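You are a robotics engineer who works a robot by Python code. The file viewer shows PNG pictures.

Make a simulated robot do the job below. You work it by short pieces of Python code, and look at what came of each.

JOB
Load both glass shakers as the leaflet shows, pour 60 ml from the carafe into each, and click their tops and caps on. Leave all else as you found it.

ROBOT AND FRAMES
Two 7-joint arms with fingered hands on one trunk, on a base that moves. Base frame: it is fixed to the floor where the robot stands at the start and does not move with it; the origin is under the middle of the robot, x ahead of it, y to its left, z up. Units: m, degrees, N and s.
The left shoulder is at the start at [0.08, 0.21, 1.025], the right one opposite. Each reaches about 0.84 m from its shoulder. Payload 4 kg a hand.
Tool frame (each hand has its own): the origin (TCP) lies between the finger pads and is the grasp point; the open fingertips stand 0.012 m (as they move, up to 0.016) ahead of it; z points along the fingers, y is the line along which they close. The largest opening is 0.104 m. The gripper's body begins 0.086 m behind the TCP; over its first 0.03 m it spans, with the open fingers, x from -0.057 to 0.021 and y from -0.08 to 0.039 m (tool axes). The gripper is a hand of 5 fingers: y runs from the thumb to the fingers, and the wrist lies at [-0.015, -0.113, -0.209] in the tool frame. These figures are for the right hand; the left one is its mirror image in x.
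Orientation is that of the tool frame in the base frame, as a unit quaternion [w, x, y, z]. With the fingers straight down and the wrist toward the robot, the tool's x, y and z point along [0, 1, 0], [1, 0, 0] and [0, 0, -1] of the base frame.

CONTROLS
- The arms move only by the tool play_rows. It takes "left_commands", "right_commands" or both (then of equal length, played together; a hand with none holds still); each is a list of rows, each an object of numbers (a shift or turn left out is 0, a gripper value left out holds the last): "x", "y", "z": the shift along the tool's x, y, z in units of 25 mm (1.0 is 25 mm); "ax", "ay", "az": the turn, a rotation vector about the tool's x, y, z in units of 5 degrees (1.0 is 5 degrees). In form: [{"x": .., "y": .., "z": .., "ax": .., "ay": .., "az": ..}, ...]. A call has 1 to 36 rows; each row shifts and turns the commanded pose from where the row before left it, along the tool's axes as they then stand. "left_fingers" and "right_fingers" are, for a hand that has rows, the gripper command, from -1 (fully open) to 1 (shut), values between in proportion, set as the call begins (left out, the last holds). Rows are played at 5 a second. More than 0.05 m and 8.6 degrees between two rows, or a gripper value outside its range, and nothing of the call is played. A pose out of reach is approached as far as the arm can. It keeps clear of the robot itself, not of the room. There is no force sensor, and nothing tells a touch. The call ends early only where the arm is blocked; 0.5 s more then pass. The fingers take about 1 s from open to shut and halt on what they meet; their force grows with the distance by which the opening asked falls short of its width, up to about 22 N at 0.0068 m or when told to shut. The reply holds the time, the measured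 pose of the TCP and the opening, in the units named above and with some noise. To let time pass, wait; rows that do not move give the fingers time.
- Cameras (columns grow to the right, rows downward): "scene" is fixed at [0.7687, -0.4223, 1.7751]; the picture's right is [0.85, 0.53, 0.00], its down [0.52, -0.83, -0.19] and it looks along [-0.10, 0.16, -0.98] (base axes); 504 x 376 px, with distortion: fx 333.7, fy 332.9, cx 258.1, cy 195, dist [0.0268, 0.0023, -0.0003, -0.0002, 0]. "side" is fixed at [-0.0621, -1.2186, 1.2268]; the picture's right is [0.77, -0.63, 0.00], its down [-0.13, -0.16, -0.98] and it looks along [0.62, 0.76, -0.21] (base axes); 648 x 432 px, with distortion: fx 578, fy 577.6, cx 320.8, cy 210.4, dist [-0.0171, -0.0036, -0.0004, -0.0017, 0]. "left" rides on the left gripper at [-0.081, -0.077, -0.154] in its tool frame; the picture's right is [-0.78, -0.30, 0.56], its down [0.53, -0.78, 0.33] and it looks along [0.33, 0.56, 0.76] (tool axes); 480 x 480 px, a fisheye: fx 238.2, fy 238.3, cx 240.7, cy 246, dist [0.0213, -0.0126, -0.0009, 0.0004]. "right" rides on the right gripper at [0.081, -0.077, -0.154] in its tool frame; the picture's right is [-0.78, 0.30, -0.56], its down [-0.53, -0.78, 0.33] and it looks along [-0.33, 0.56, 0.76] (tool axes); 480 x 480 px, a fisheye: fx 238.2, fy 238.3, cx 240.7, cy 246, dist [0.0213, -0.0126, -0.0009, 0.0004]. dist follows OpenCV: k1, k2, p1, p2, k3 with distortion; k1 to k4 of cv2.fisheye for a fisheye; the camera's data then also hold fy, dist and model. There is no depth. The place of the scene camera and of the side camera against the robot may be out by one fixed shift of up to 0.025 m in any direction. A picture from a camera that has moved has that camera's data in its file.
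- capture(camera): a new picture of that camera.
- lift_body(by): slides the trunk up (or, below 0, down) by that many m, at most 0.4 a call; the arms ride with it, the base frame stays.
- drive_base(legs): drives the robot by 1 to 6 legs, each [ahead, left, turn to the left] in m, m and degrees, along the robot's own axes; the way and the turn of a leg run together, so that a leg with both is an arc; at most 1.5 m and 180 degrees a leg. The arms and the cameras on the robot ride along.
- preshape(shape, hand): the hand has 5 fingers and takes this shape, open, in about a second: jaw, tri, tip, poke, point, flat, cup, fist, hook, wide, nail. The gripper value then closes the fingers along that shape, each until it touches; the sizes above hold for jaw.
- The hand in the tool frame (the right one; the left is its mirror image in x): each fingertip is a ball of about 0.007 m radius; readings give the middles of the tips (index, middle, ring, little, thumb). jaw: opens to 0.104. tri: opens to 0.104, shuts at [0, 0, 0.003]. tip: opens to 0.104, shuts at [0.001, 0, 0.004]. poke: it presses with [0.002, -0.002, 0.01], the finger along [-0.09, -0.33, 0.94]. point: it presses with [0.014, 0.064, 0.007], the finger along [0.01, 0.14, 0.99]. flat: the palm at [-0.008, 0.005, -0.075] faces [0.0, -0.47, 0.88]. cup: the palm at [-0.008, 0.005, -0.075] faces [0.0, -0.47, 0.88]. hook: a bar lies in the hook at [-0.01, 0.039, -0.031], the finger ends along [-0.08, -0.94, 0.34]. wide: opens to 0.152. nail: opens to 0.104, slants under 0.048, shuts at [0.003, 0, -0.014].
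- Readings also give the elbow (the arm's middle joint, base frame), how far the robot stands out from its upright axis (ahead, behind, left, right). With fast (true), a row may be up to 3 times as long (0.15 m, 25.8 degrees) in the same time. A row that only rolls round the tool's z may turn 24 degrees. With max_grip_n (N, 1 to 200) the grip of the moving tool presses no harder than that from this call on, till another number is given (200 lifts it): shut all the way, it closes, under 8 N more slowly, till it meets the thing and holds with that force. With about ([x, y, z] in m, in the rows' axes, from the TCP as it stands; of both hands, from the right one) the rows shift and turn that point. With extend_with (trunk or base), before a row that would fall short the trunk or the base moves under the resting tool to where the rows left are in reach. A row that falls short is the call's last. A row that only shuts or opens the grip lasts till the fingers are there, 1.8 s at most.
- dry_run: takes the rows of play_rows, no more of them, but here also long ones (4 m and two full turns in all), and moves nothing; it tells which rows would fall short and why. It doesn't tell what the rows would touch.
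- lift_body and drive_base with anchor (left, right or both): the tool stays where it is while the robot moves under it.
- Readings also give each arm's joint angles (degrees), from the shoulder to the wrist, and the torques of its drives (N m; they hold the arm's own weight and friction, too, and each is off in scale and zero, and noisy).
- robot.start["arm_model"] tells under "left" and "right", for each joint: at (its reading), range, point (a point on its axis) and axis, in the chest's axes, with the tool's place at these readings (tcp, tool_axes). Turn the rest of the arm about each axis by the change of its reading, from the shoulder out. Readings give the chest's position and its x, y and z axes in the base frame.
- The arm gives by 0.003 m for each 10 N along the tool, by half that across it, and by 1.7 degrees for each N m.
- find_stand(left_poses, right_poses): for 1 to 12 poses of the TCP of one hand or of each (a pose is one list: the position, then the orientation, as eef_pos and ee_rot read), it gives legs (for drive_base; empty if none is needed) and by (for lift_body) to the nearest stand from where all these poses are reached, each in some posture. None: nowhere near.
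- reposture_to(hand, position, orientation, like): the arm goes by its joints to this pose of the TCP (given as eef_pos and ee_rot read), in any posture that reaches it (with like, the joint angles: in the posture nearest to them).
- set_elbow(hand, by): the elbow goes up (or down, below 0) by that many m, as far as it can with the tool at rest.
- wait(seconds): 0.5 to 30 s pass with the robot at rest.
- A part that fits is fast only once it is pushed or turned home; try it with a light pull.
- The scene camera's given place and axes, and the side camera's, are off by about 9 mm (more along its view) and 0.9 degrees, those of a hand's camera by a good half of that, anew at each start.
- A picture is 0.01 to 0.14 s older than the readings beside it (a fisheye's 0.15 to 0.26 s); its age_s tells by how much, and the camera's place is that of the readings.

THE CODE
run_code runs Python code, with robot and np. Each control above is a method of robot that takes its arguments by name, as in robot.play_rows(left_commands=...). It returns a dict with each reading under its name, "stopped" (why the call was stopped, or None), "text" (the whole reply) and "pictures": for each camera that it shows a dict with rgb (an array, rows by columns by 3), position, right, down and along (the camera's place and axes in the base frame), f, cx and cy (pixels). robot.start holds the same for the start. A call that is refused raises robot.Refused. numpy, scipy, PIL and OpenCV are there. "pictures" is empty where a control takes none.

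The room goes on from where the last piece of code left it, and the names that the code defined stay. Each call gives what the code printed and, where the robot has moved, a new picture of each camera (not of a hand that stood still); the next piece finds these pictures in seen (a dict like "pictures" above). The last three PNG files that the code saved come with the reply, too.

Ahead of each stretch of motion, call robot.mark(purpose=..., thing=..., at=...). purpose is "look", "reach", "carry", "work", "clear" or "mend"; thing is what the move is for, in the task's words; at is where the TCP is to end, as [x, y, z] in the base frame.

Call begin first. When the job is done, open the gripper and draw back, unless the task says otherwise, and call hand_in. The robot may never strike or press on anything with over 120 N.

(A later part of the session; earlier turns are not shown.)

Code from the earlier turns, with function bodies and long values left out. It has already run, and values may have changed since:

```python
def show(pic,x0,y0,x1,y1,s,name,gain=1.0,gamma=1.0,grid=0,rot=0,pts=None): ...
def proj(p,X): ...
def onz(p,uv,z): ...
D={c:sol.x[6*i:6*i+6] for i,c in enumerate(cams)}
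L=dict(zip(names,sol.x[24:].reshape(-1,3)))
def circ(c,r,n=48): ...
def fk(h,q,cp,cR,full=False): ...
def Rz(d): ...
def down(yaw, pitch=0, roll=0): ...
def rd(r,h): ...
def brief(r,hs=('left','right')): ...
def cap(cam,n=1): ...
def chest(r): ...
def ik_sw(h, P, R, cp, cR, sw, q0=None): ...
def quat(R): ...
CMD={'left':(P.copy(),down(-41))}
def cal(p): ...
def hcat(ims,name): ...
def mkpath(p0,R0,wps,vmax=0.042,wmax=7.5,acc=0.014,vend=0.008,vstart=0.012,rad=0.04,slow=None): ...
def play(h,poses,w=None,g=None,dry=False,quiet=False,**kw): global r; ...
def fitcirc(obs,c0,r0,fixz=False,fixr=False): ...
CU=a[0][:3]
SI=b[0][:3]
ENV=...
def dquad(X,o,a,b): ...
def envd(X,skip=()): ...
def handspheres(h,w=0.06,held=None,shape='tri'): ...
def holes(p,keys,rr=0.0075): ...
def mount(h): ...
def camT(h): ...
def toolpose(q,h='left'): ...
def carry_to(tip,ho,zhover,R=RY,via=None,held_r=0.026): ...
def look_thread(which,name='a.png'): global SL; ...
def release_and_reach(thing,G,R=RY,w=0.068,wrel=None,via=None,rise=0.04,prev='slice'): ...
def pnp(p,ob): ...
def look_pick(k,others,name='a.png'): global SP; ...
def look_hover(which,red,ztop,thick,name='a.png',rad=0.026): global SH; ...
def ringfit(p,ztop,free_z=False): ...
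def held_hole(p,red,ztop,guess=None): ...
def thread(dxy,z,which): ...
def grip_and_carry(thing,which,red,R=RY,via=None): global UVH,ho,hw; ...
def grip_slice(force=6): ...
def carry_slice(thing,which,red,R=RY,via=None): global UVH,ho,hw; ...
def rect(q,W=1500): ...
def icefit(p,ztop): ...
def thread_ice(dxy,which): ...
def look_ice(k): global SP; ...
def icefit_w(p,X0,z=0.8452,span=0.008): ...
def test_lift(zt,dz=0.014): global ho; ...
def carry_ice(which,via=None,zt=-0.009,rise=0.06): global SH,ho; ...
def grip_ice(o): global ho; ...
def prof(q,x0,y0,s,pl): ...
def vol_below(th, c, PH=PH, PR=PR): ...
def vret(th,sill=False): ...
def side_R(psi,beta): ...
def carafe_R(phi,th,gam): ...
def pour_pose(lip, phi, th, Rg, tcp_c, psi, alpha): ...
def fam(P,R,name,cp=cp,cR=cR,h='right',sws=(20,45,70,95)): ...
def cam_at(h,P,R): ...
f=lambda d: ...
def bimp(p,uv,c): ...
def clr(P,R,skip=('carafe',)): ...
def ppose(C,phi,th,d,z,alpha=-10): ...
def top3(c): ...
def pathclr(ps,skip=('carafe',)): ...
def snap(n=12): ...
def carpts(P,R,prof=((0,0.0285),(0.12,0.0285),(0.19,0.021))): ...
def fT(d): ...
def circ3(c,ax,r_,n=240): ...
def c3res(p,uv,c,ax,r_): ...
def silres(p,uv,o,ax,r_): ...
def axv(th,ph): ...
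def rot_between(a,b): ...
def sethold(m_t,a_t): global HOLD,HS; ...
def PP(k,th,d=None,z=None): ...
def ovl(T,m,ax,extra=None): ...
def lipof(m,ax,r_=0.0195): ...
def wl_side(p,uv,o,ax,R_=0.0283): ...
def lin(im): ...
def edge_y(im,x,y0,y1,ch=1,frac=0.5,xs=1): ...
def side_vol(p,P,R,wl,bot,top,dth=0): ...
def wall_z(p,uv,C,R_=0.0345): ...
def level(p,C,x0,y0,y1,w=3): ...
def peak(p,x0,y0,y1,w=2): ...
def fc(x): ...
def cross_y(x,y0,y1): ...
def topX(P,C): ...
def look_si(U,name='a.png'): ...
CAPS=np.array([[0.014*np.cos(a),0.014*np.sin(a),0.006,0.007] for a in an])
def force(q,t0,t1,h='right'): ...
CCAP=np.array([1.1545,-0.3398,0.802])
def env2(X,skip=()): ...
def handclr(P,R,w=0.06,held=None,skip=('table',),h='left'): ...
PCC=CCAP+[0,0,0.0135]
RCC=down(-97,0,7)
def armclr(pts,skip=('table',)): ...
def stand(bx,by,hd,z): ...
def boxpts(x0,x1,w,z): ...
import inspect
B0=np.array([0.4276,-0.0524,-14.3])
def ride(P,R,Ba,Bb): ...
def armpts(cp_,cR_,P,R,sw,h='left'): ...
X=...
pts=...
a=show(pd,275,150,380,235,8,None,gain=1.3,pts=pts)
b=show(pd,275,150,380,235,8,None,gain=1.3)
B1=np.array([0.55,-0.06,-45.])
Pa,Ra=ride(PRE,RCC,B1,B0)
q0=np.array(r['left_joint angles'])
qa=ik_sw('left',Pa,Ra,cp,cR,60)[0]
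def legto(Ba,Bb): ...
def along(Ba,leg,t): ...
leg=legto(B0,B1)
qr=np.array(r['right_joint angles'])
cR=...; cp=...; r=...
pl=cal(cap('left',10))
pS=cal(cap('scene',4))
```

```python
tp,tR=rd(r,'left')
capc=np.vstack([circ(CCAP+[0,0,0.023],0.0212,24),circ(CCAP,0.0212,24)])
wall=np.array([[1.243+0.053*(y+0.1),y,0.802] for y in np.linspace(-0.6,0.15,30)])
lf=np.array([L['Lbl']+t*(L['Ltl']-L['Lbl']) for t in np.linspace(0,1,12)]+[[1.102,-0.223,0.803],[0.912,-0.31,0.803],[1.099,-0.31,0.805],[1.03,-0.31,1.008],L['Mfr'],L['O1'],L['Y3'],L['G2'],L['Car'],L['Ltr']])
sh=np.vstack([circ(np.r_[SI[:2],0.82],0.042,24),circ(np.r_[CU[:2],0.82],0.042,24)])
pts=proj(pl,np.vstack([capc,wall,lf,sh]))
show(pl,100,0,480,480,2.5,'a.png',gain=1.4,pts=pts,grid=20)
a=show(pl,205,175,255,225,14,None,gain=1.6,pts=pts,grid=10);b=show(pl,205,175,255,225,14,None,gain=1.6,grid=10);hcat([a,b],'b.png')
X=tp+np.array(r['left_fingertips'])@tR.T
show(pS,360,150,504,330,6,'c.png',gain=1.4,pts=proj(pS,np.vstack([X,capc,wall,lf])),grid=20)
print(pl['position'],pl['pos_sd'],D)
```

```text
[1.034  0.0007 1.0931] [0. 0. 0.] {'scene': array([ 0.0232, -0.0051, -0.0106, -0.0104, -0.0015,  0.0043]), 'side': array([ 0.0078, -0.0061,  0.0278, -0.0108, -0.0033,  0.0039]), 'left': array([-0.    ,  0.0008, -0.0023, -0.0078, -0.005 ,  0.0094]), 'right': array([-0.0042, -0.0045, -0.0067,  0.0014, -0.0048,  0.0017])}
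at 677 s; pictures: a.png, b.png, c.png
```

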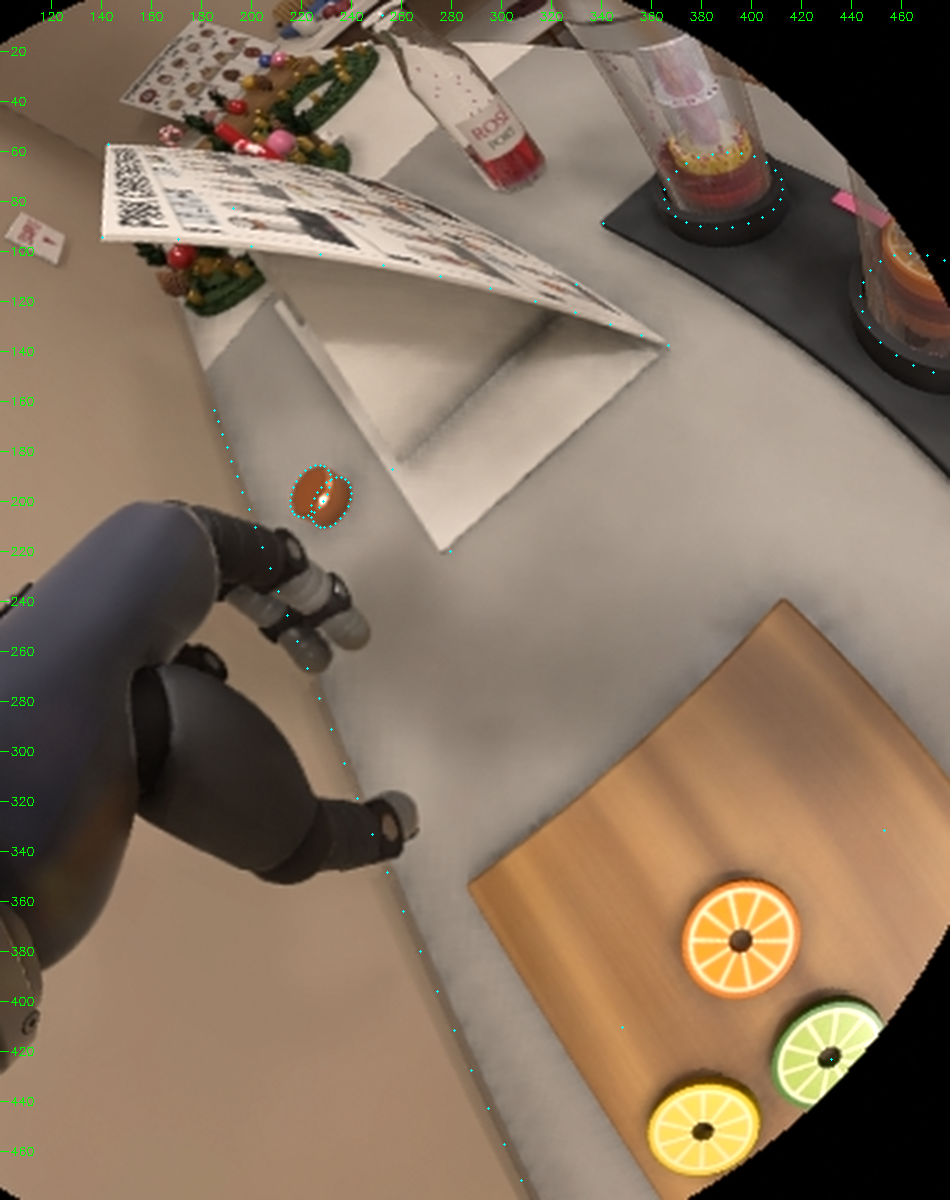

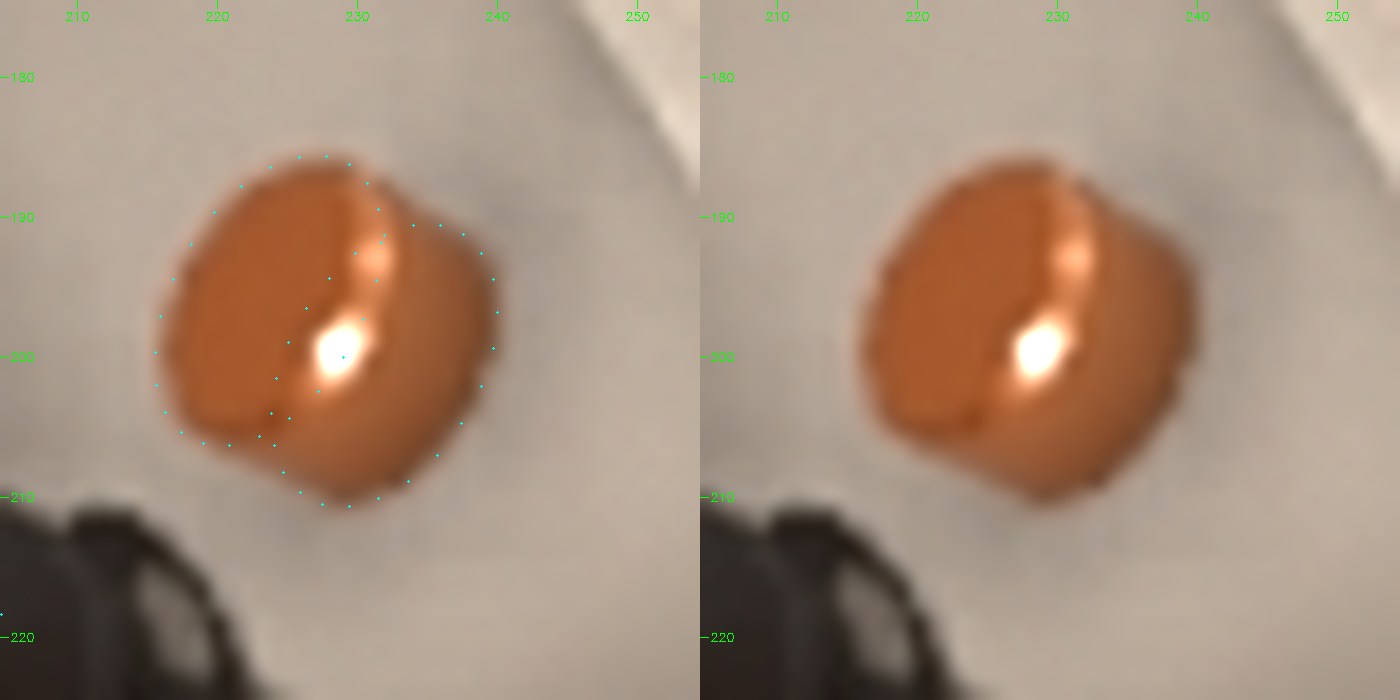

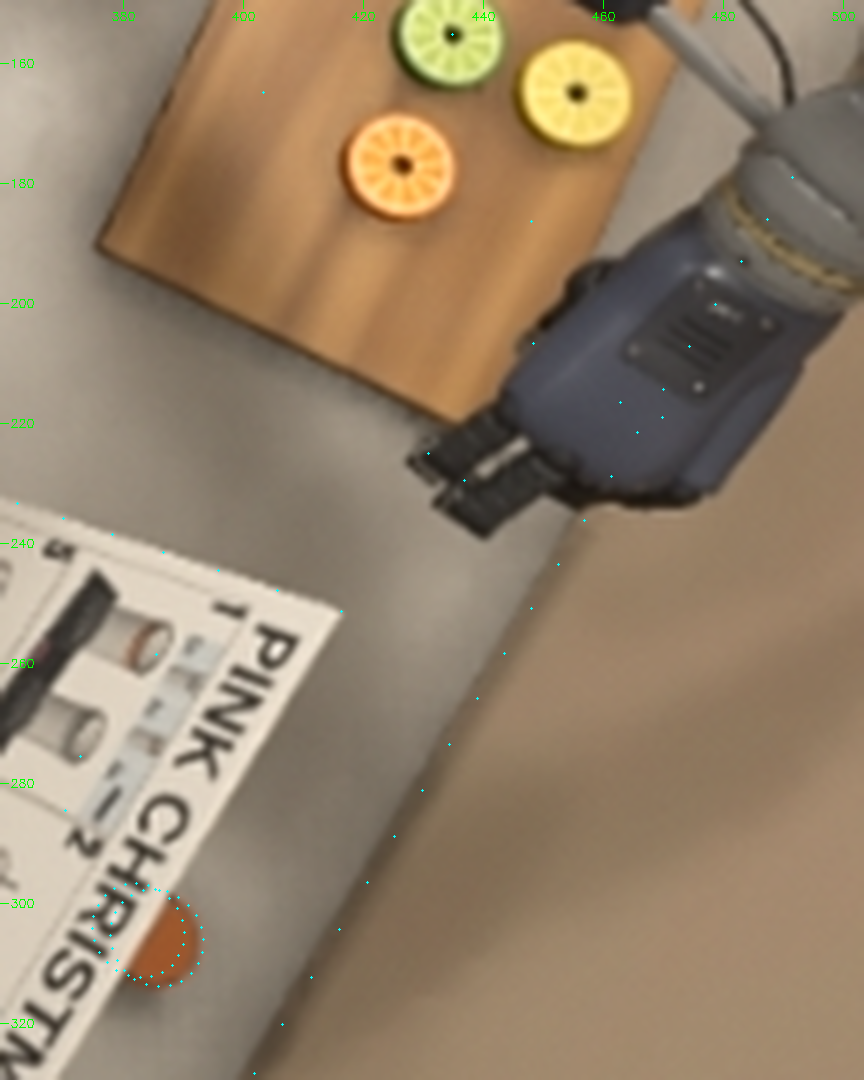

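```python
ENV['ccap']=(CCAP[:2].copy(),0.0212,0.825)
PG=PCC+[-0.0005,0.0005,0]
W1=(np.array([1.149,-0.225,0.868]),down(-97,12,7))
W2=(np.array([1.154,-0.328,0.843]),down(-97,9,7))
W3=(PG+[0,0,0.016],down(-97,1,7))
def report(poses,w,held=None,skip=(),every=1):
    for i,(p,R) in enumerate(poses):
        if i%every: continue
        c=handclr(p,R,w,held,skip=skip);o=armpts(cp,cR,p,R,55);a=armclr(o[0]) if o else {}
        print(i,np.round(p,3),[(k,v) for k,v in sorted(c.items(),key=lambda t:t[1][0])[:4]],sorted(a.items(),key=lambda t:t[1])[:2])
pa=mkpath(*CMD['left'],[W1],vmax=0.036);report(pa,0.066)
pb=mkpath(*W1,[W2,W3,(PG,RCC)],vmax=0.022,acc=0.008,rad=0.012,vend=0.004,vstart=0.008,wmax=5);report(pb,0.066)
play('left',pa+pb,dry=True)
```

```text
0 [ 1.125 -0.101  0.943] [('wall', (0.065, 23)), ('leaflet', (0.091, 2)), ('table', (0.129, 8)), ('fin', (0.158, 2))] [('wall', 0.089), ('cuneck', 0.204)]
1 [ 1.13  -0.125  0.928] [('wall', (0.058, 23)), ('leaflet', (0.082, 3)), ('table', (0.113, 8)), ('fin', (0.138, 2))] [('wall', 0.083), ('cuneck', 0.199)]
2 [ 1.135 -0.153  0.912] [('wall', (0.051, 23)), ('leaflet', (0.079, 3)), ('table', (0.095, 8)), ('fin', (0.115, 2))] [('wall', 0.075), ('leaflet', 0.182)]
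3 [ 1.14  -0.18   0.895] [('wall', (0.044, 23)), ('table', (0.077, 8)), ('leaflet', (0.079, 15)), ('fin', (0.094, 1))] [('wall', 0.068), ('leaflet', 0.164)]
4 [ 1.144 -0.201  0.883] [('wall', (0.038, 23)), ('table', (0.063, 8)), ('fin', (0.079, 1)), ('leaflet', (0.083, 15))] [('wall', 0.062), ('leaflet', 0.15)]
5 [ 1.147 -0.216  0.874] [('wall', (0.034, 23)), ('table', (0.053, 8)), ('fin', (0.069, 1)), ('ccap', (0.075, 4))] [('wall', 0.058), ('leaflet', 0.142)]
6 [ 1.149 -0.225  0.868] [('wall', (0.031, 23)), ('table', (0.047, 8)), ('fin', (0.063, 1)), ('ccap', (0.065, 4))] [('wall', 0.056), ('leaflet', 0.137)]
0 [ 1.15  -0.235  0.865] [('wall', (0.03, 23)), ('table', (0.044, 8)), ('ccap', (0.055, 4)), ('fin', (0.057, 1))] [('wall', 0.054), ('leaflet', 0.128)]
1 [ 1.15  -0.253  0.861] [('wall', (0.029, 23)), ('ccap', (0.041, 4)), ('table', (0.041, 8)), ('fin', (0.049, 0))] [('wall', 0.052), ('leaflet', 0.113)]
2 [ 1.151 -0.272  0.857] [('wall', (0.027, 23)), ('ccap', (0.029, 0)), ('table', (0.036, 8)), ('fin', (0.045, 0))] [('wall', 0.05), ('leaflet', 0.096)]
3 [ 1.152 -0.292  0.852] [('ccap', (0.022, 0)), ('wall', (0.025, 23)), ('table', (0.032, 8)), ('leaflet', (0.033, 24))] [('wall', 0.048), ('leaflet', 0.081)]
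4 [ 1.153 -0.312  0.847] [('ccap', (0.017, 0)), ('leaflet', (0.022, 24)), ('wall', (0.023, 23)), ('table', (0.027, 8))] [('wall', 0.046), ('leaflet', 0.068)]
5 [ 1.154 -0.328  0.842] [('ccap', (0.013, 0)), ('leaflet', (0.018, 24)), ('wall', (0.022, 23)), ('table', (0.023, 8))] [('wall', 0.045), ('leaflet', 0.056)]
6 [ 1.154 -0.335  0.836] [('ccap', (0.01, 0)), ('leaflet', (0.016, 24)), ('table', (0.02, 8)), ('wall', (0.022, 23))] [('leaflet', 0.042), ('wall', 0.045)]
7 [ 1.154 -0.339  0.83 ] [('ccap', (0.011, 0)), ('table', (0.016, 8)), ('leaflet', (0.017, 24)), ('wall', (0.023, 23))] [('leaflet', 0.032), ('wall', 0.045)]
8 [ 1.154 -0.339  0.821] [('table', (0.007, 0)), ('ccap', (0.011, 8)), ('leaflet', (0.02, 24)), ('wall', (0.023, 23))] [('leaflet', 0.031), ('wall', 0.045)]
9 [ 1.154 -0.339  0.816] [('table', (0.001, 0)), ('ccap', (0.011, 4)), ('leaflet', (0.023, 24)), ('wall', (0.023, 23))] [('leaflet', 0.032), ('wall', 0.045)]
17 rows: every row is in reach
at 680 s; pictures: scene, side
```

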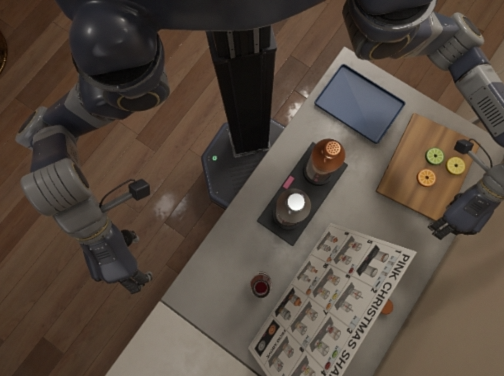

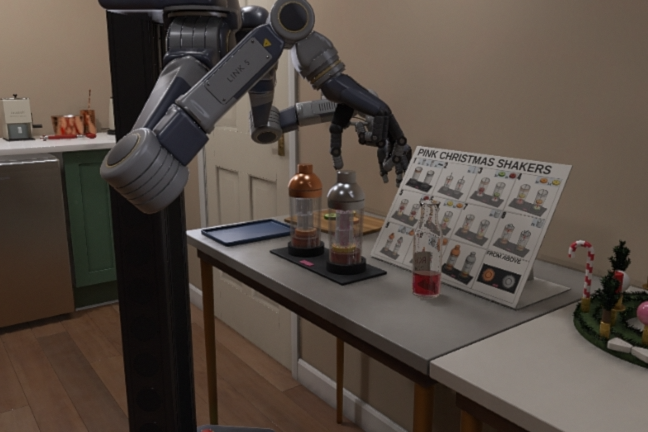

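```python
W1=(np.array([1.145,-0.255,0.861]),down(-97,12,7))
pa=mkpath(*CMD['left'],[W1],vmax=0.036)
robot.mark(purpose='reach',thing='copper cap',at=PG.tolist())
play('left',pa,w=0.066,max_grip_n=22)
cp,cR=chest(r)
pts_=fk('left',np.array(r['left_joint angles']),cp,cR,True)[2];print(np.round(pts_,3),armclr(pts_))
pl2=cal(cap('left',8));pS=cal(cap('scene',3))
pts=proj(pl2,np.vstack([capc,wall,lf]))
show(pl2,80,20,440,380,3,'a.png',gain=1.6,pts=pts,grid=20)
c=proj(pl2,CCAP+[0,0,0.012])[0]
show(pl2,c[0]-35,c[1]-35,c[0]+35,c[1]+35,10,'b.png',gain=1.8,pts=pts,grid=10)
show(pS,340,130,504,340,5,'c.png',gain=1.4,grid=20)
```

```text
t 683.3 8 rows; stopped None pos [ 1.1447 -0.2559  0.8599] err mm [-0.3 -0.9 -1.1] deg [-0.1  0.   0.1] w 0.0662 elbow [0.9381, 0.1122, 1.0588] q [62.8, 44.3, -72.5, 65.0, 85.8, -53.9, -73.1] chest [0.5457, -0.0622, 1.2798]
[[ 0.751  0.033  1.349]
 [ 0.751  0.033  1.279]
 [ 0.811  0.052  1.215]
 [ 0.94   0.114  1.06 ]
 [ 1.002  0.038  1.064]
 [ 1.152 -0.099  1.041]
 [ 1.152 -0.152  0.996]] {'cu': 0.147, 'si': 0.288, 'carafe': 0.42, 'sidome': 0.295, 'sineck': 0.29, 'cudome': 0.156, 'cuneck': 0.157, 'ccap': 0.274, 'leaflet': 0.111, 'wall': 0.059, 'fin': 0.204}
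at 689 s; pictures: scene, left, side, a.png, b.png, c.png
```

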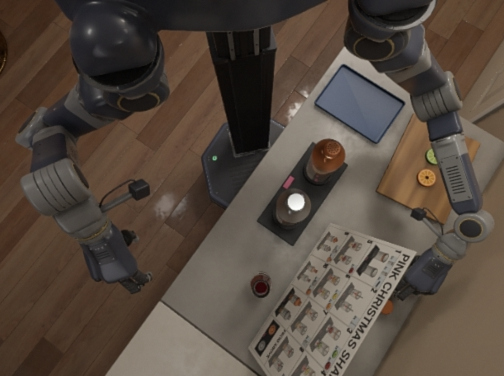

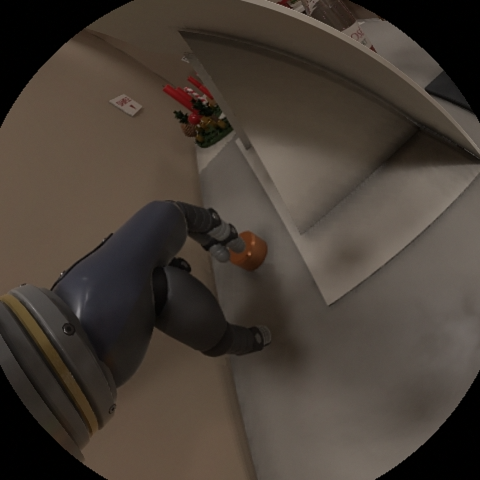

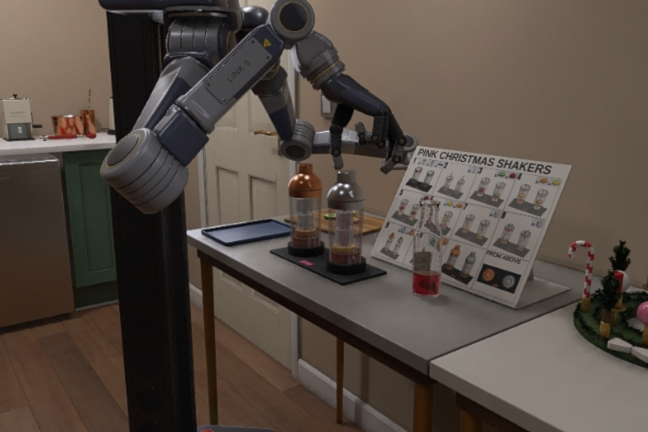

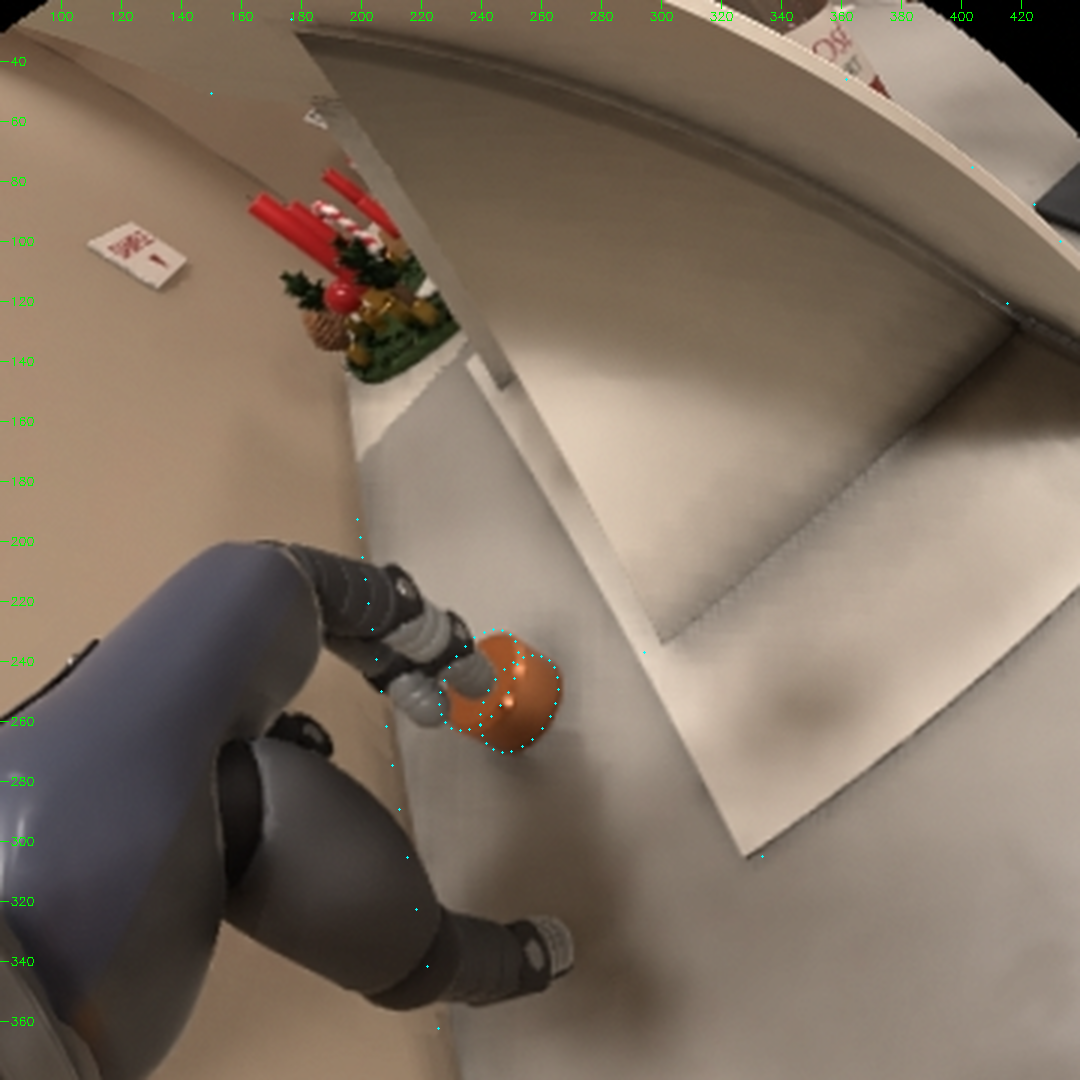

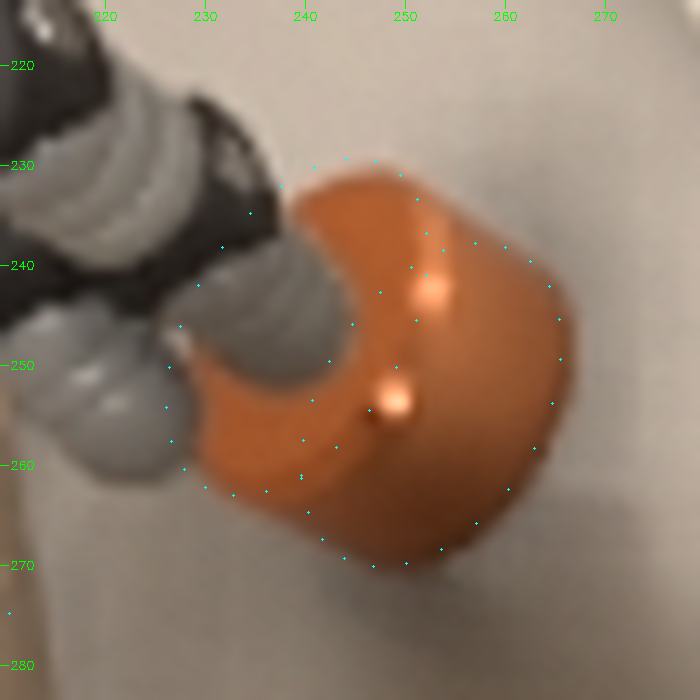

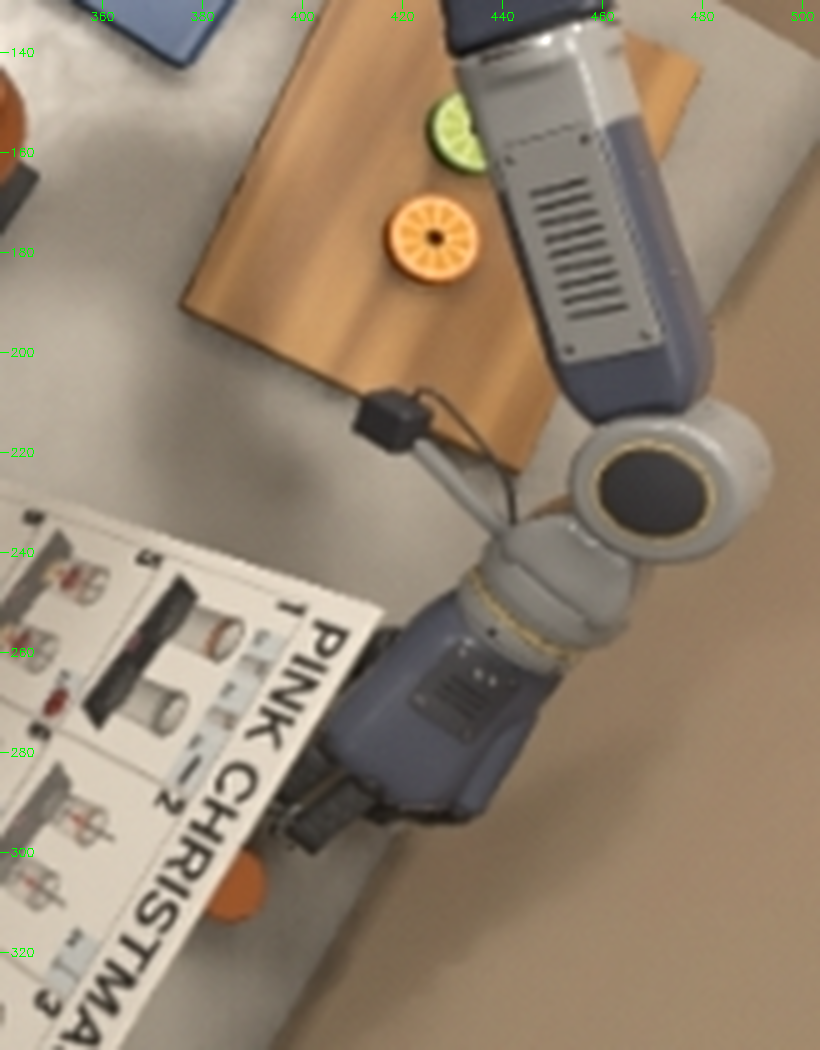

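```python
cc=onz(pl2,c+np.array([1.1,0.4]),0.814);print(cc)
CC2=np.r_[0.3*CCAP[:2]+0.7*cc[:2],0.802];PG=CC2+[-0.0005,0.0005,0.0138];print(PG)
ENV['ccap']=(CC2[:2].copy(),0.0212,0.825)
W2=(PG+[0,0.010,0.027],down(-97,9,7));W3=(PG+[0,0,0.016],down(-97,1,7))
pb=mkpath(*CMD['left'],[W2,W3,(PG,RCC)],vmax=0.02,acc=0.007,rad=0.012,vend=0.003,vstart=0.008,wmax=4);report(pb,0.066)
if play('left',pb,dry=True):
    play('left',pb)
    cp,cR=chest(r);print(armclr(fk('left',np.array(r['left_joint angles']),cp,cR,True)[2]))
    pl3=cal(cap('left',6))
    capc=np.vstack([circ(CC2+[0,0,0.023],0.0212,24),circ(CC2,0.0212,24)])
    tp,tR=rd(r,'left');tips=tp+np.array(r['left_fingertips'])@tR.T;print(tips)
    show(pl3,180,210,320,370,6,'a.png',gain=2.0,pts=proj(pl3,np.vstack([capc,tips])),grid=10)
```

```text
[ 1.1533 -0.3379  0.814 ]
[ 1.1532 -0.338   0.8158]
0 [ 1.146 -0.266  0.858] [('wall', (0.032, 23)), ('ccap', (0.033, 4)), ('table', (0.037, 8)), ('fin', (0.041, 0))] [('wall', 0.056), ('leaflet', 0.101)]
1 [ 1.148 -0.283  0.854] [('ccap', (0.025, 0)), ('wall', (0.029, 23)), ('table', (0.034, 8)), ('leaflet', (0.039, 24))] [('wall', 0.053), ('leaflet', 0.087)]
2 [ 1.15  -0.302  0.849] [('ccap', (0.019, 0)), ('leaflet', (0.026, 24)), ('wall', (0.026, 23)), ('table', (0.029, 8))] [('wall', 0.049), ('leaflet', 0.073)]
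3 [ 1.152 -0.32   0.845] [('ccap', (0.014, 0)), ('leaflet', (0.018, 24)), ('wall', (0.024, 23)), ('table', (0.025, 8))] [('wall', 0.046), ('leaflet', 0.062)]
4 [ 1.153 -0.331  0.839] [('ccap', (0.012, 0)), ('leaflet', (0.016, 24)), ('table', (0.022, 8)), ('wall', (0.023, 23))] [('wall', 0.045), ('leaflet', 0.05)]
5 [ 1.153 -0.335  0.835] [('ccap', (0.011, 0)), ('leaflet', (0.015, 24)), ('table', (0.02, 8)), ('wall', (0.023, 23))] [('leaflet', 0.039), ('wall', 0.046)]
6 [ 1.153 -0.338  0.829] [('ccap', (0.011, 0)), ('table', (0.015, 8)), ('leaflet', (0.016, 24)), ('wall', (0.024, 23))] [('leaflet', 0.033), ('wall', 0.046)]
7 [ 1.153 -0.338  0.821] [('table', (0.007, 0)), ('ccap', (0.011, 8)), ('leaflet', (0.02, 24)), ('wall', (0.024, 23))] [('leaflet', 0.032), ('wall', 0.046)]
8 [ 1.153 -0.338  0.816] [('table', (0.002, 0)), ('ccap', (0.011, 4)), ('leaflet', (0.022, 24)), ('wall', (0.024, 23))] [('leaflet', 0.032), ('wall', 0.046)]
9 rows: every row is in reach
t 695.2 9 rows; stopped None pos [ 1.1543 -0.3381  0.814 ] err mm [ 1.1 -0.1 -1.8] deg [ 0.1  0.2 -0.1] w 0.0662 elbow [0.9865, 0.0166, 1.0945] q [36.1, 53.1, -72.2, 43.0, 82.3, -46.7, -63.7] chest [0.5466, -0.0624, 1.2798]
{'cu': 0.127, 'si': 0.237, 'carafe': 0.337, 'sidome': 0.245, 'sineck': 0.247, 'cudome': 0.133, 'cuneck': 0.135, 'ccap': 0.186, 'leaflet': 0.035, 'wall': 0.045, 'fin': 0.109}
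[[ 1.1412 -0.377   0.8091]
 [ 1.1588 -0.3794  0.811 ]
 [ 1.1724 -0.3337  0.8708]
 [ 1.1841 -0.3346  0.8802]
 [ 1.1602 -0.2979  0.8116]]
at 699 s; pictures: scene, left, side, a.png
```

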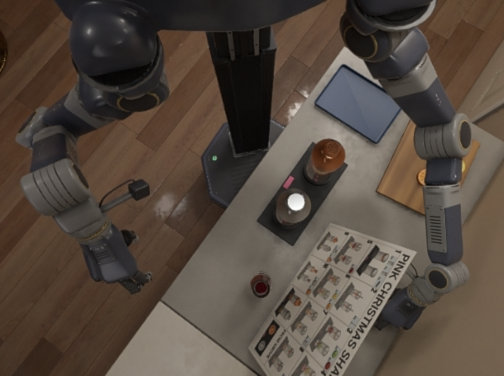

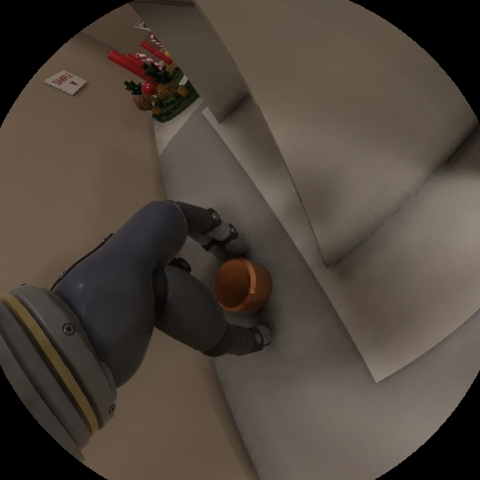

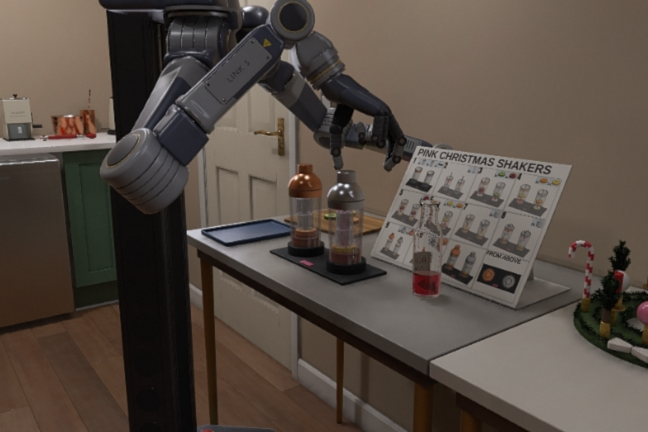

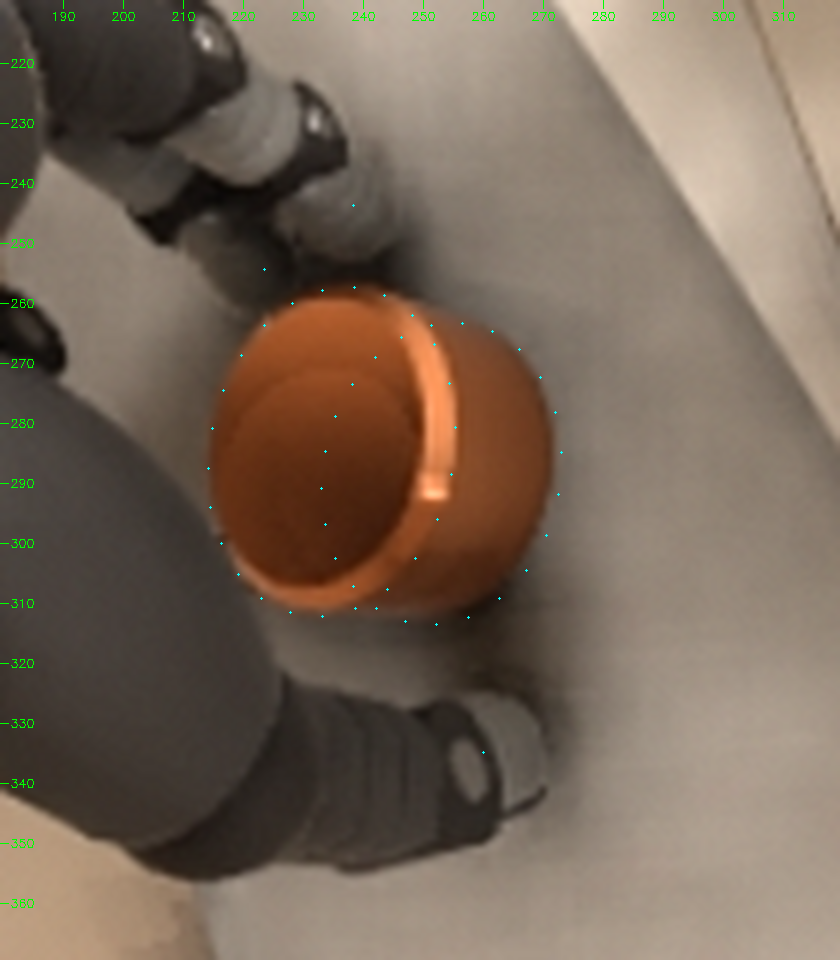

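```python
PG2=PG+[-0.0003,-0.0005,0.001]
play('left',[(PG2,RCC)],w=0.029,max_grip_n=22)
brief(r,['left'])
pl4=cal(cap('left',8))
tp4,tR4=rd(r,'left');tips=tp4+np.array(r['left_fingertips'])@tR4.T;print(tips)
show(pl4,195,235,295,345,9,'a.png',gain=2.0,pts=proj(pl4,np.vstack([capc,tips])),grid=10)
```

```text
t 702.6 1 rows; stopped None pos [ 1.1516 -0.3383  0.8156] err mm [-1.3  0.2 -1.2] deg [ 0.2  0.2 -0.1] w 0.0415 elbow [0.9865, 0.0166, 1.0945] q [36.3, 53.1, -72.4, 43.4, 82.1, -46.8, -63.2] chest [0.5466, -0.0625, 1.2798]
t 702.6 stopped None base [0.5426, -0.0567, -44.8] chest [0.5466, -0.0625, 1.2798]
left [1.1516, -0.3383, 0.8156] [0.002, 0.996, -0.062, 0.059] w 0.0415 tri 
  q [36.3, 53.1, -72.4, 43.4, 82.1, -46.8, -63.2] elbow [0.9865, 0.0166, 1.0945] 
  tq [-0.45, 13.99, 3.5, 3.46, 0.47, 0.49, -0.02] 
  tips [[-0.0095, 0.0275, 0.0042], [0.0091, 0.0259, 0.0042], [0.024, -0.0067, -0.0543], [0.0367, -0.0073, -0.0623], [0.0006, -0.0277, 0.0028]]
[[ 1.1393 -0.3645  0.8102]
 [ 1.1579 -0.3652  0.8124]
 [ 1.1697 -0.334   0.8724]
 [ 1.1814 -0.3349  0.8818]
 [ 1.1559 -0.3109  0.813 ]]
at 707 s; pictures: scene, left, side, a.png
```

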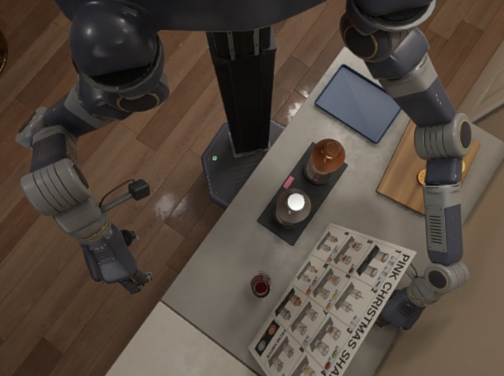

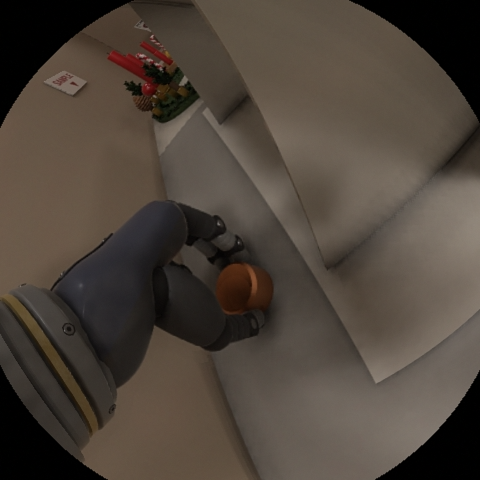

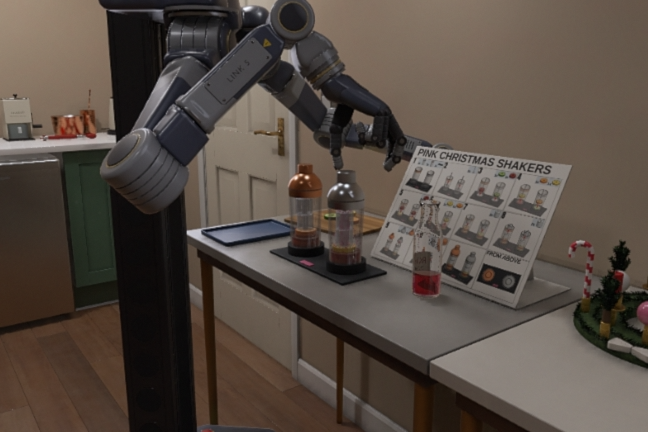

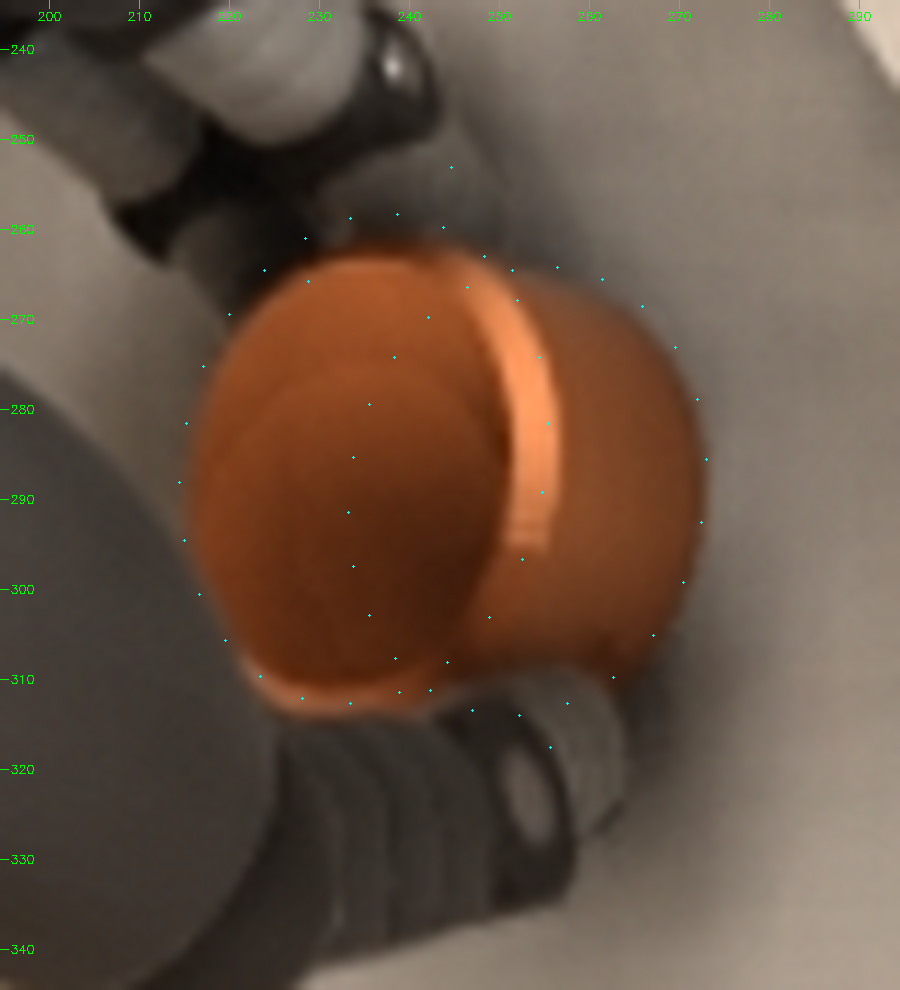

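```python
r=robot.wait(seconds=0.5);brief(r,['left'])
tp4,tR4=rd(r,'left')
print(CAPS)
CL=np.array([[0,0,0.002,0.024]])
X1=(PG2+[0,0.004,0.014],RCC);X2=(np.array([1.145,-0.24,0.85]),down(-97,3,7));X3=(np.array([1.115,-0.11,0.97]),RCC);X4=(np.array([1.09,-0.075,1.075]),RCC)
del ENV['ccap']
pc=mkpath(*CMD['left'],[X1,X2,X3,X4],vmax=0.04,acc=0.01,vstart=0.005,rad=0.05);report(pc,0.035,held=CL)
```

```text
t 710.8 stopped None base [0.5426, -0.0567, -44.8] chest [0.5467, -0.0626, 1.2798]
left [1.1516, -0.3384, 0.8156] [0.003, 0.996, -0.062, 0.059] w 0.0342 tri 
  q [36.2, 53.1, -72.4, 43.4, 82.1, -46.7, -63.2] elbow [0.9865, 0.0166, 1.0945] 
  tq [-0.09, 13.71, 3.64, 3.9, 0.48, 0.53, 0.08] 
  tips [[-0.0093, 0.0237, 0.0039], [0.0082, 0.0227, 0.004], [0.0253, -0.0037, -0.0658], [0.0364, -0.005, -0.0715], [-0.0014, -0.0272, 0.0026]]
[[ 0.014   0.      0.006   0.007 ]
 [ 0.0121  0.007   0.006   0.007 ]
 [ 0.007   0.0121  0.006   0.007 ]
 [ 0.      0.014   0.006   0.007 ]
 [-0.007   0.0121  0.006   0.007 ]
 [-0.0121  0.007   0.006   0.007 ]
 [-0.014   0.      0.006   0.007 ]
 [-0.0121 -0.007   0.006   0.007 ]
 [-0.007  -0.0121  0.006   0.007 ]
 [-0.     -0.014   0.006   0.007 ]
 [ 0.007  -0.0121  0.006   0.007 ]
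 [ 0.0121 -0.007   0.006   0.007 ]]
0 [ 1.153 -0.336  0.826] [('table', (-0.002, 26)), ('leaflet', (0.017, 24)), ('wall', (0.024, 23)), ('fin', (0.036, 26))] [('leaflet', 0.032), ('wall', 0.047)]
1 [ 1.152 -0.32   0.834] [('table', (0.006, 26)), ('leaflet', (0.012, 24)), ('wall', (0.026, 23)), ('fin', (0.033, 26))] [('leaflet', 0.04), ('wall', 0.049)]
2 [ 1.149 -0.292  0.839] [('table', (0.011, 26)), ('leaflet', (0.015, 24)), ('wall', (0.03, 23)), ('fin', (0.036, 26))] [('wall', 0.052), ('leaflet', 0.056)]
3 [ 1.146 -0.256  0.85 ] [('table', (0.022, 26)), ('wall', (0.035, 23)), ('leaflet', (0.041, 24)), ('fin', (0.045, 1))] [('wall', 0.058), ('leaflet', 0.081)]
4 [ 1.141 -0.223  0.868] [('table', (0.04, 26)), ('wall', (0.042, 23)), ('fin', (0.065, 2)), ('leaflet', (0.07, 24))] [('wall', 0.065), ('leaflet', 0.106)]
5 [ 1.134 -0.194  0.892] [('wall', (0.05, 23)), ('table', (0.064, 26)), ('leaflet', (0.068, 15)), ('fin', (0.088, 3))] [('wall', 0.073), ('leaflet', 0.131)]
6 [ 1.128 -0.165  0.919] [('wall', (0.058, 23)), ('leaflet', (0.061, 15)), ('table', (0.091, 26)), ('fin', (0.111, 3))] [('wall', 0.082), ('leaflet', 0.159)]
7 [ 1.121 -0.137  0.945] [('leaflet', (0.06, 3)), ('wall', (0.066, 23)), ('table', (0.117, 26)), ('fin', (0.136, 3))] [('wall', 0.09), ('leaflet', 0.189)]
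8 [ 1.114 -0.114  0.974] [('leaflet', (0.066, 3)), ('wall', (0.075, 23)), ('table', (0.146, 26)), ('fin', (0.157, 3))] [('wall', 0.098), ('cuneck', 0.205)]
9 [ 1.107 -0.099  1.003] [('leaflet', (0.074, 3)), ('wall', (0.083, 23)), ('fin', (0.174, 2)), ('table', (0.175, 26))] [('wall', 0.106), ('cuneck', 0.21)]
10 [ 1.101 -0.09   1.029] [('leaflet', (0.086, 3)), ('wall', (0.089, 23)), ('fin', (0.187, 2)), ('table', (0.201, 26))] [('wall', 0.112), ('cuneck', 0.213)]
11 [ 1.096 -0.083  1.05 ] [('wall', (0.095, 23)), ('leaflet', (0.096, 2)), ('fin', (0.197, 1)), ('table', (0.222, 26))] [('wall', 0.117), ('cuneck', 0.216)]
12 [ 1.092 -0.078  1.065] [('wall', (0.099, 23)), ('leaflet', (0.104, 2)), ('fin', (0.205, 1)), ('cu', (0.233, 26))] [('wall', 0.121), ('cuneck', 0.218)]
13 [ 1.09  -0.075  1.075] [('wall', (0.101, 23)), ('leaflet', (0.109, 1)), ('fin', (0.211, 1)), ('cu', (0.234, 26))] [('wall', 0.123), ('cuneck', 0.219)]
at 711 s; pictures: scene, side
```

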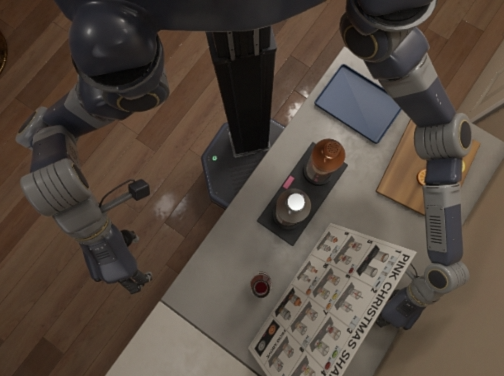

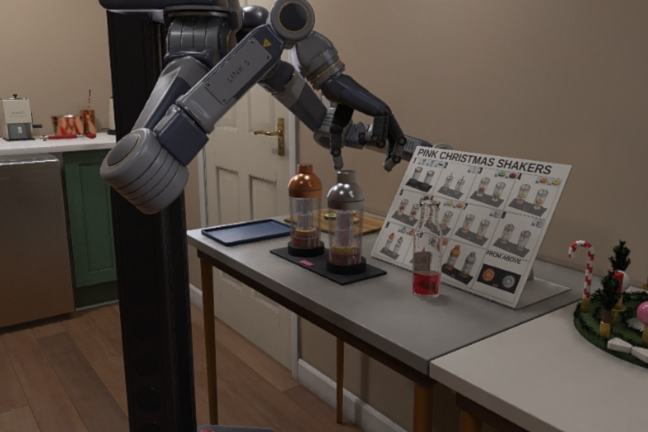

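```python
PH=np.r_[CU[:2],1.021]
for B in ([0.36,-0.057,-45],[0.32,-0.057,-45],[0.28,-0.04,-45],[0.34,-0.02,-35]):
    c_,R_=stand(*B,1.28)
    for yaw in (-97,-75,-55):
        fam(PH,down(yaw,0,7),'%s yaw %d'%(B,yaw),c_,R_,'left',(45,70))
```

```text
[0.36, -0.057, -45] yaw -97
    sw45 [101, 45, -77, 123, 75, -89, -42] m6 el [0.66 0.22 1.07] wr [0.81 0.01 1.23]
    sw70 [103, 67, -91, 123, 86, -68, -38] m4 el [0.69 0.28 1.16] wr [0.81 0.01 1.23]
[0.36, -0.057, -45] yaw -75
    sw45 [106, 44, -84, 132, 59, -85, -18] m1 el [0.65 0.22 1.06] wr [0.76 0.01 1.23]
    sw70 [106, 67, -95, 132, 66, -64, -7] m1 el [0.68 0.29 1.16] wr [0.76 0.01 1.23]
[0.36, -0.057, -45] yaw -55
    sw45 [104, 43, -90, 137, 40, -87, 7] m3 el [0.65 0.22 1.06] wr [ 0.73 -0.01  1.23]
    sw70 [102, 66, -98, 137, 46, -71, 24] m5 el [0.7  0.28 1.16] wr [ 0.73 -0.01  1.23]
[0.32, -0.057, -45] yaw -97
    sw45 [95, 47, -72, 115, 76, -89, -45] m12 el [0.65 0.21 1.07] wr [0.81 0.01 1.23]
    sw70 [99, 68, -88, 115, 89, -68, -43] m8 el [0.67 0.27 1.17] wr [0.81 0.01 1.23]
[0.32, -0.057, -45] yaw -75
    sw45 [99, 45, -78, 124, 61, -84, -22] m8 el [0.63 0.22 1.07] wr [0.76 0.01 1.23]
    sw70 [102, 67, -91, 124, 71, -64, -13] m5 el [0.66 0.28 1.16] wr [0.76 0.01 1.23]
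[0.32, -0.057, -45] yaw -55
    sw45 [99, 44, -83, 130, 44, -86, 3] m8 el [0.63 0.21 1.06] wr [ 0.73 -0.01  1.23]
    sw70 [99, 67, -94, 130, 51, -69, 18] m8 el [0.67 0.27 1.16] wr [ 0.73 -0.01  1.23]
[0.28, -0.04, -45] yaw -97
    sw45 [86, 50, -67, 106, 76, -88, -47] m21 el [0.64 0.21 1.08] wr [0.81 0.01 1.23]
    sw70 [91, 69, -85, 106, 91, -68, -45] m16 el [0.66 0.27 1.17] wr [0.81 0.01 1.23]
[0.28, -0.04, -45] yaw -75
    sw45 [90, 47, -72, 115, 61, -83, -23] m17 el [0.62 0.22 1.07] wr [0.76 0.01 1.23]
    sw70 [94, 68, -88, 115, 72, -64, -14] m13 el [0.65 0.28 1.17] wr [0.76 0.01 1.23]
[0.28, -0.04, -45] yaw -55
    sw45 [89, 46, -76, 121, 45, -84, 1] m18 el [0.62 0.21 1.07] wr [ 0.73 -0.01  1.23]
    sw70 [92, 67, -90, 121, 54, -68, 16] m15 el [0.66 0.27 1.16] wr [ 0.73 -0.01  1.23]
[0.34, -0.02, -35] yaw -97
    sw45 [69, 48, -70, 112, 69, -85, -35] m30 el [0.69 0.24 1.07] wr [0.81 0.01 1.23]
    sw70 [74, 68, -87, 112, 82, -65, -30] m33 el [0.73 0.3  1.17] wr [0.81 0.01 1.23]
[0.34, -0.02, -35] yaw -75
    sw45 [71, 46, -75, 120, 52, -83, -10] m27 el [0.68 0.25 1.07] wr [0.76 0.01 1.23]
    sw70 [74, 67, -90, 120, 62, -65, 2] m27 el [0.73 0.3  1.16] wr [0.76 0.01 1.23]
[0.34, -0.02, -35] yaw -55
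    sw45 [67, 45, -78, 124, 36, -88, 15] m23 el [0.69 0.23 1.06] wr [ 0.73 -0.01  1.23]
    sw70 [69, 67, -92, 124, 45, -74, 32] m23 el [0.74 0.28 1.16] wr [ 0.73 -0.01  1.23]
at 711 s; pictures: none, as the robot has not moved
```

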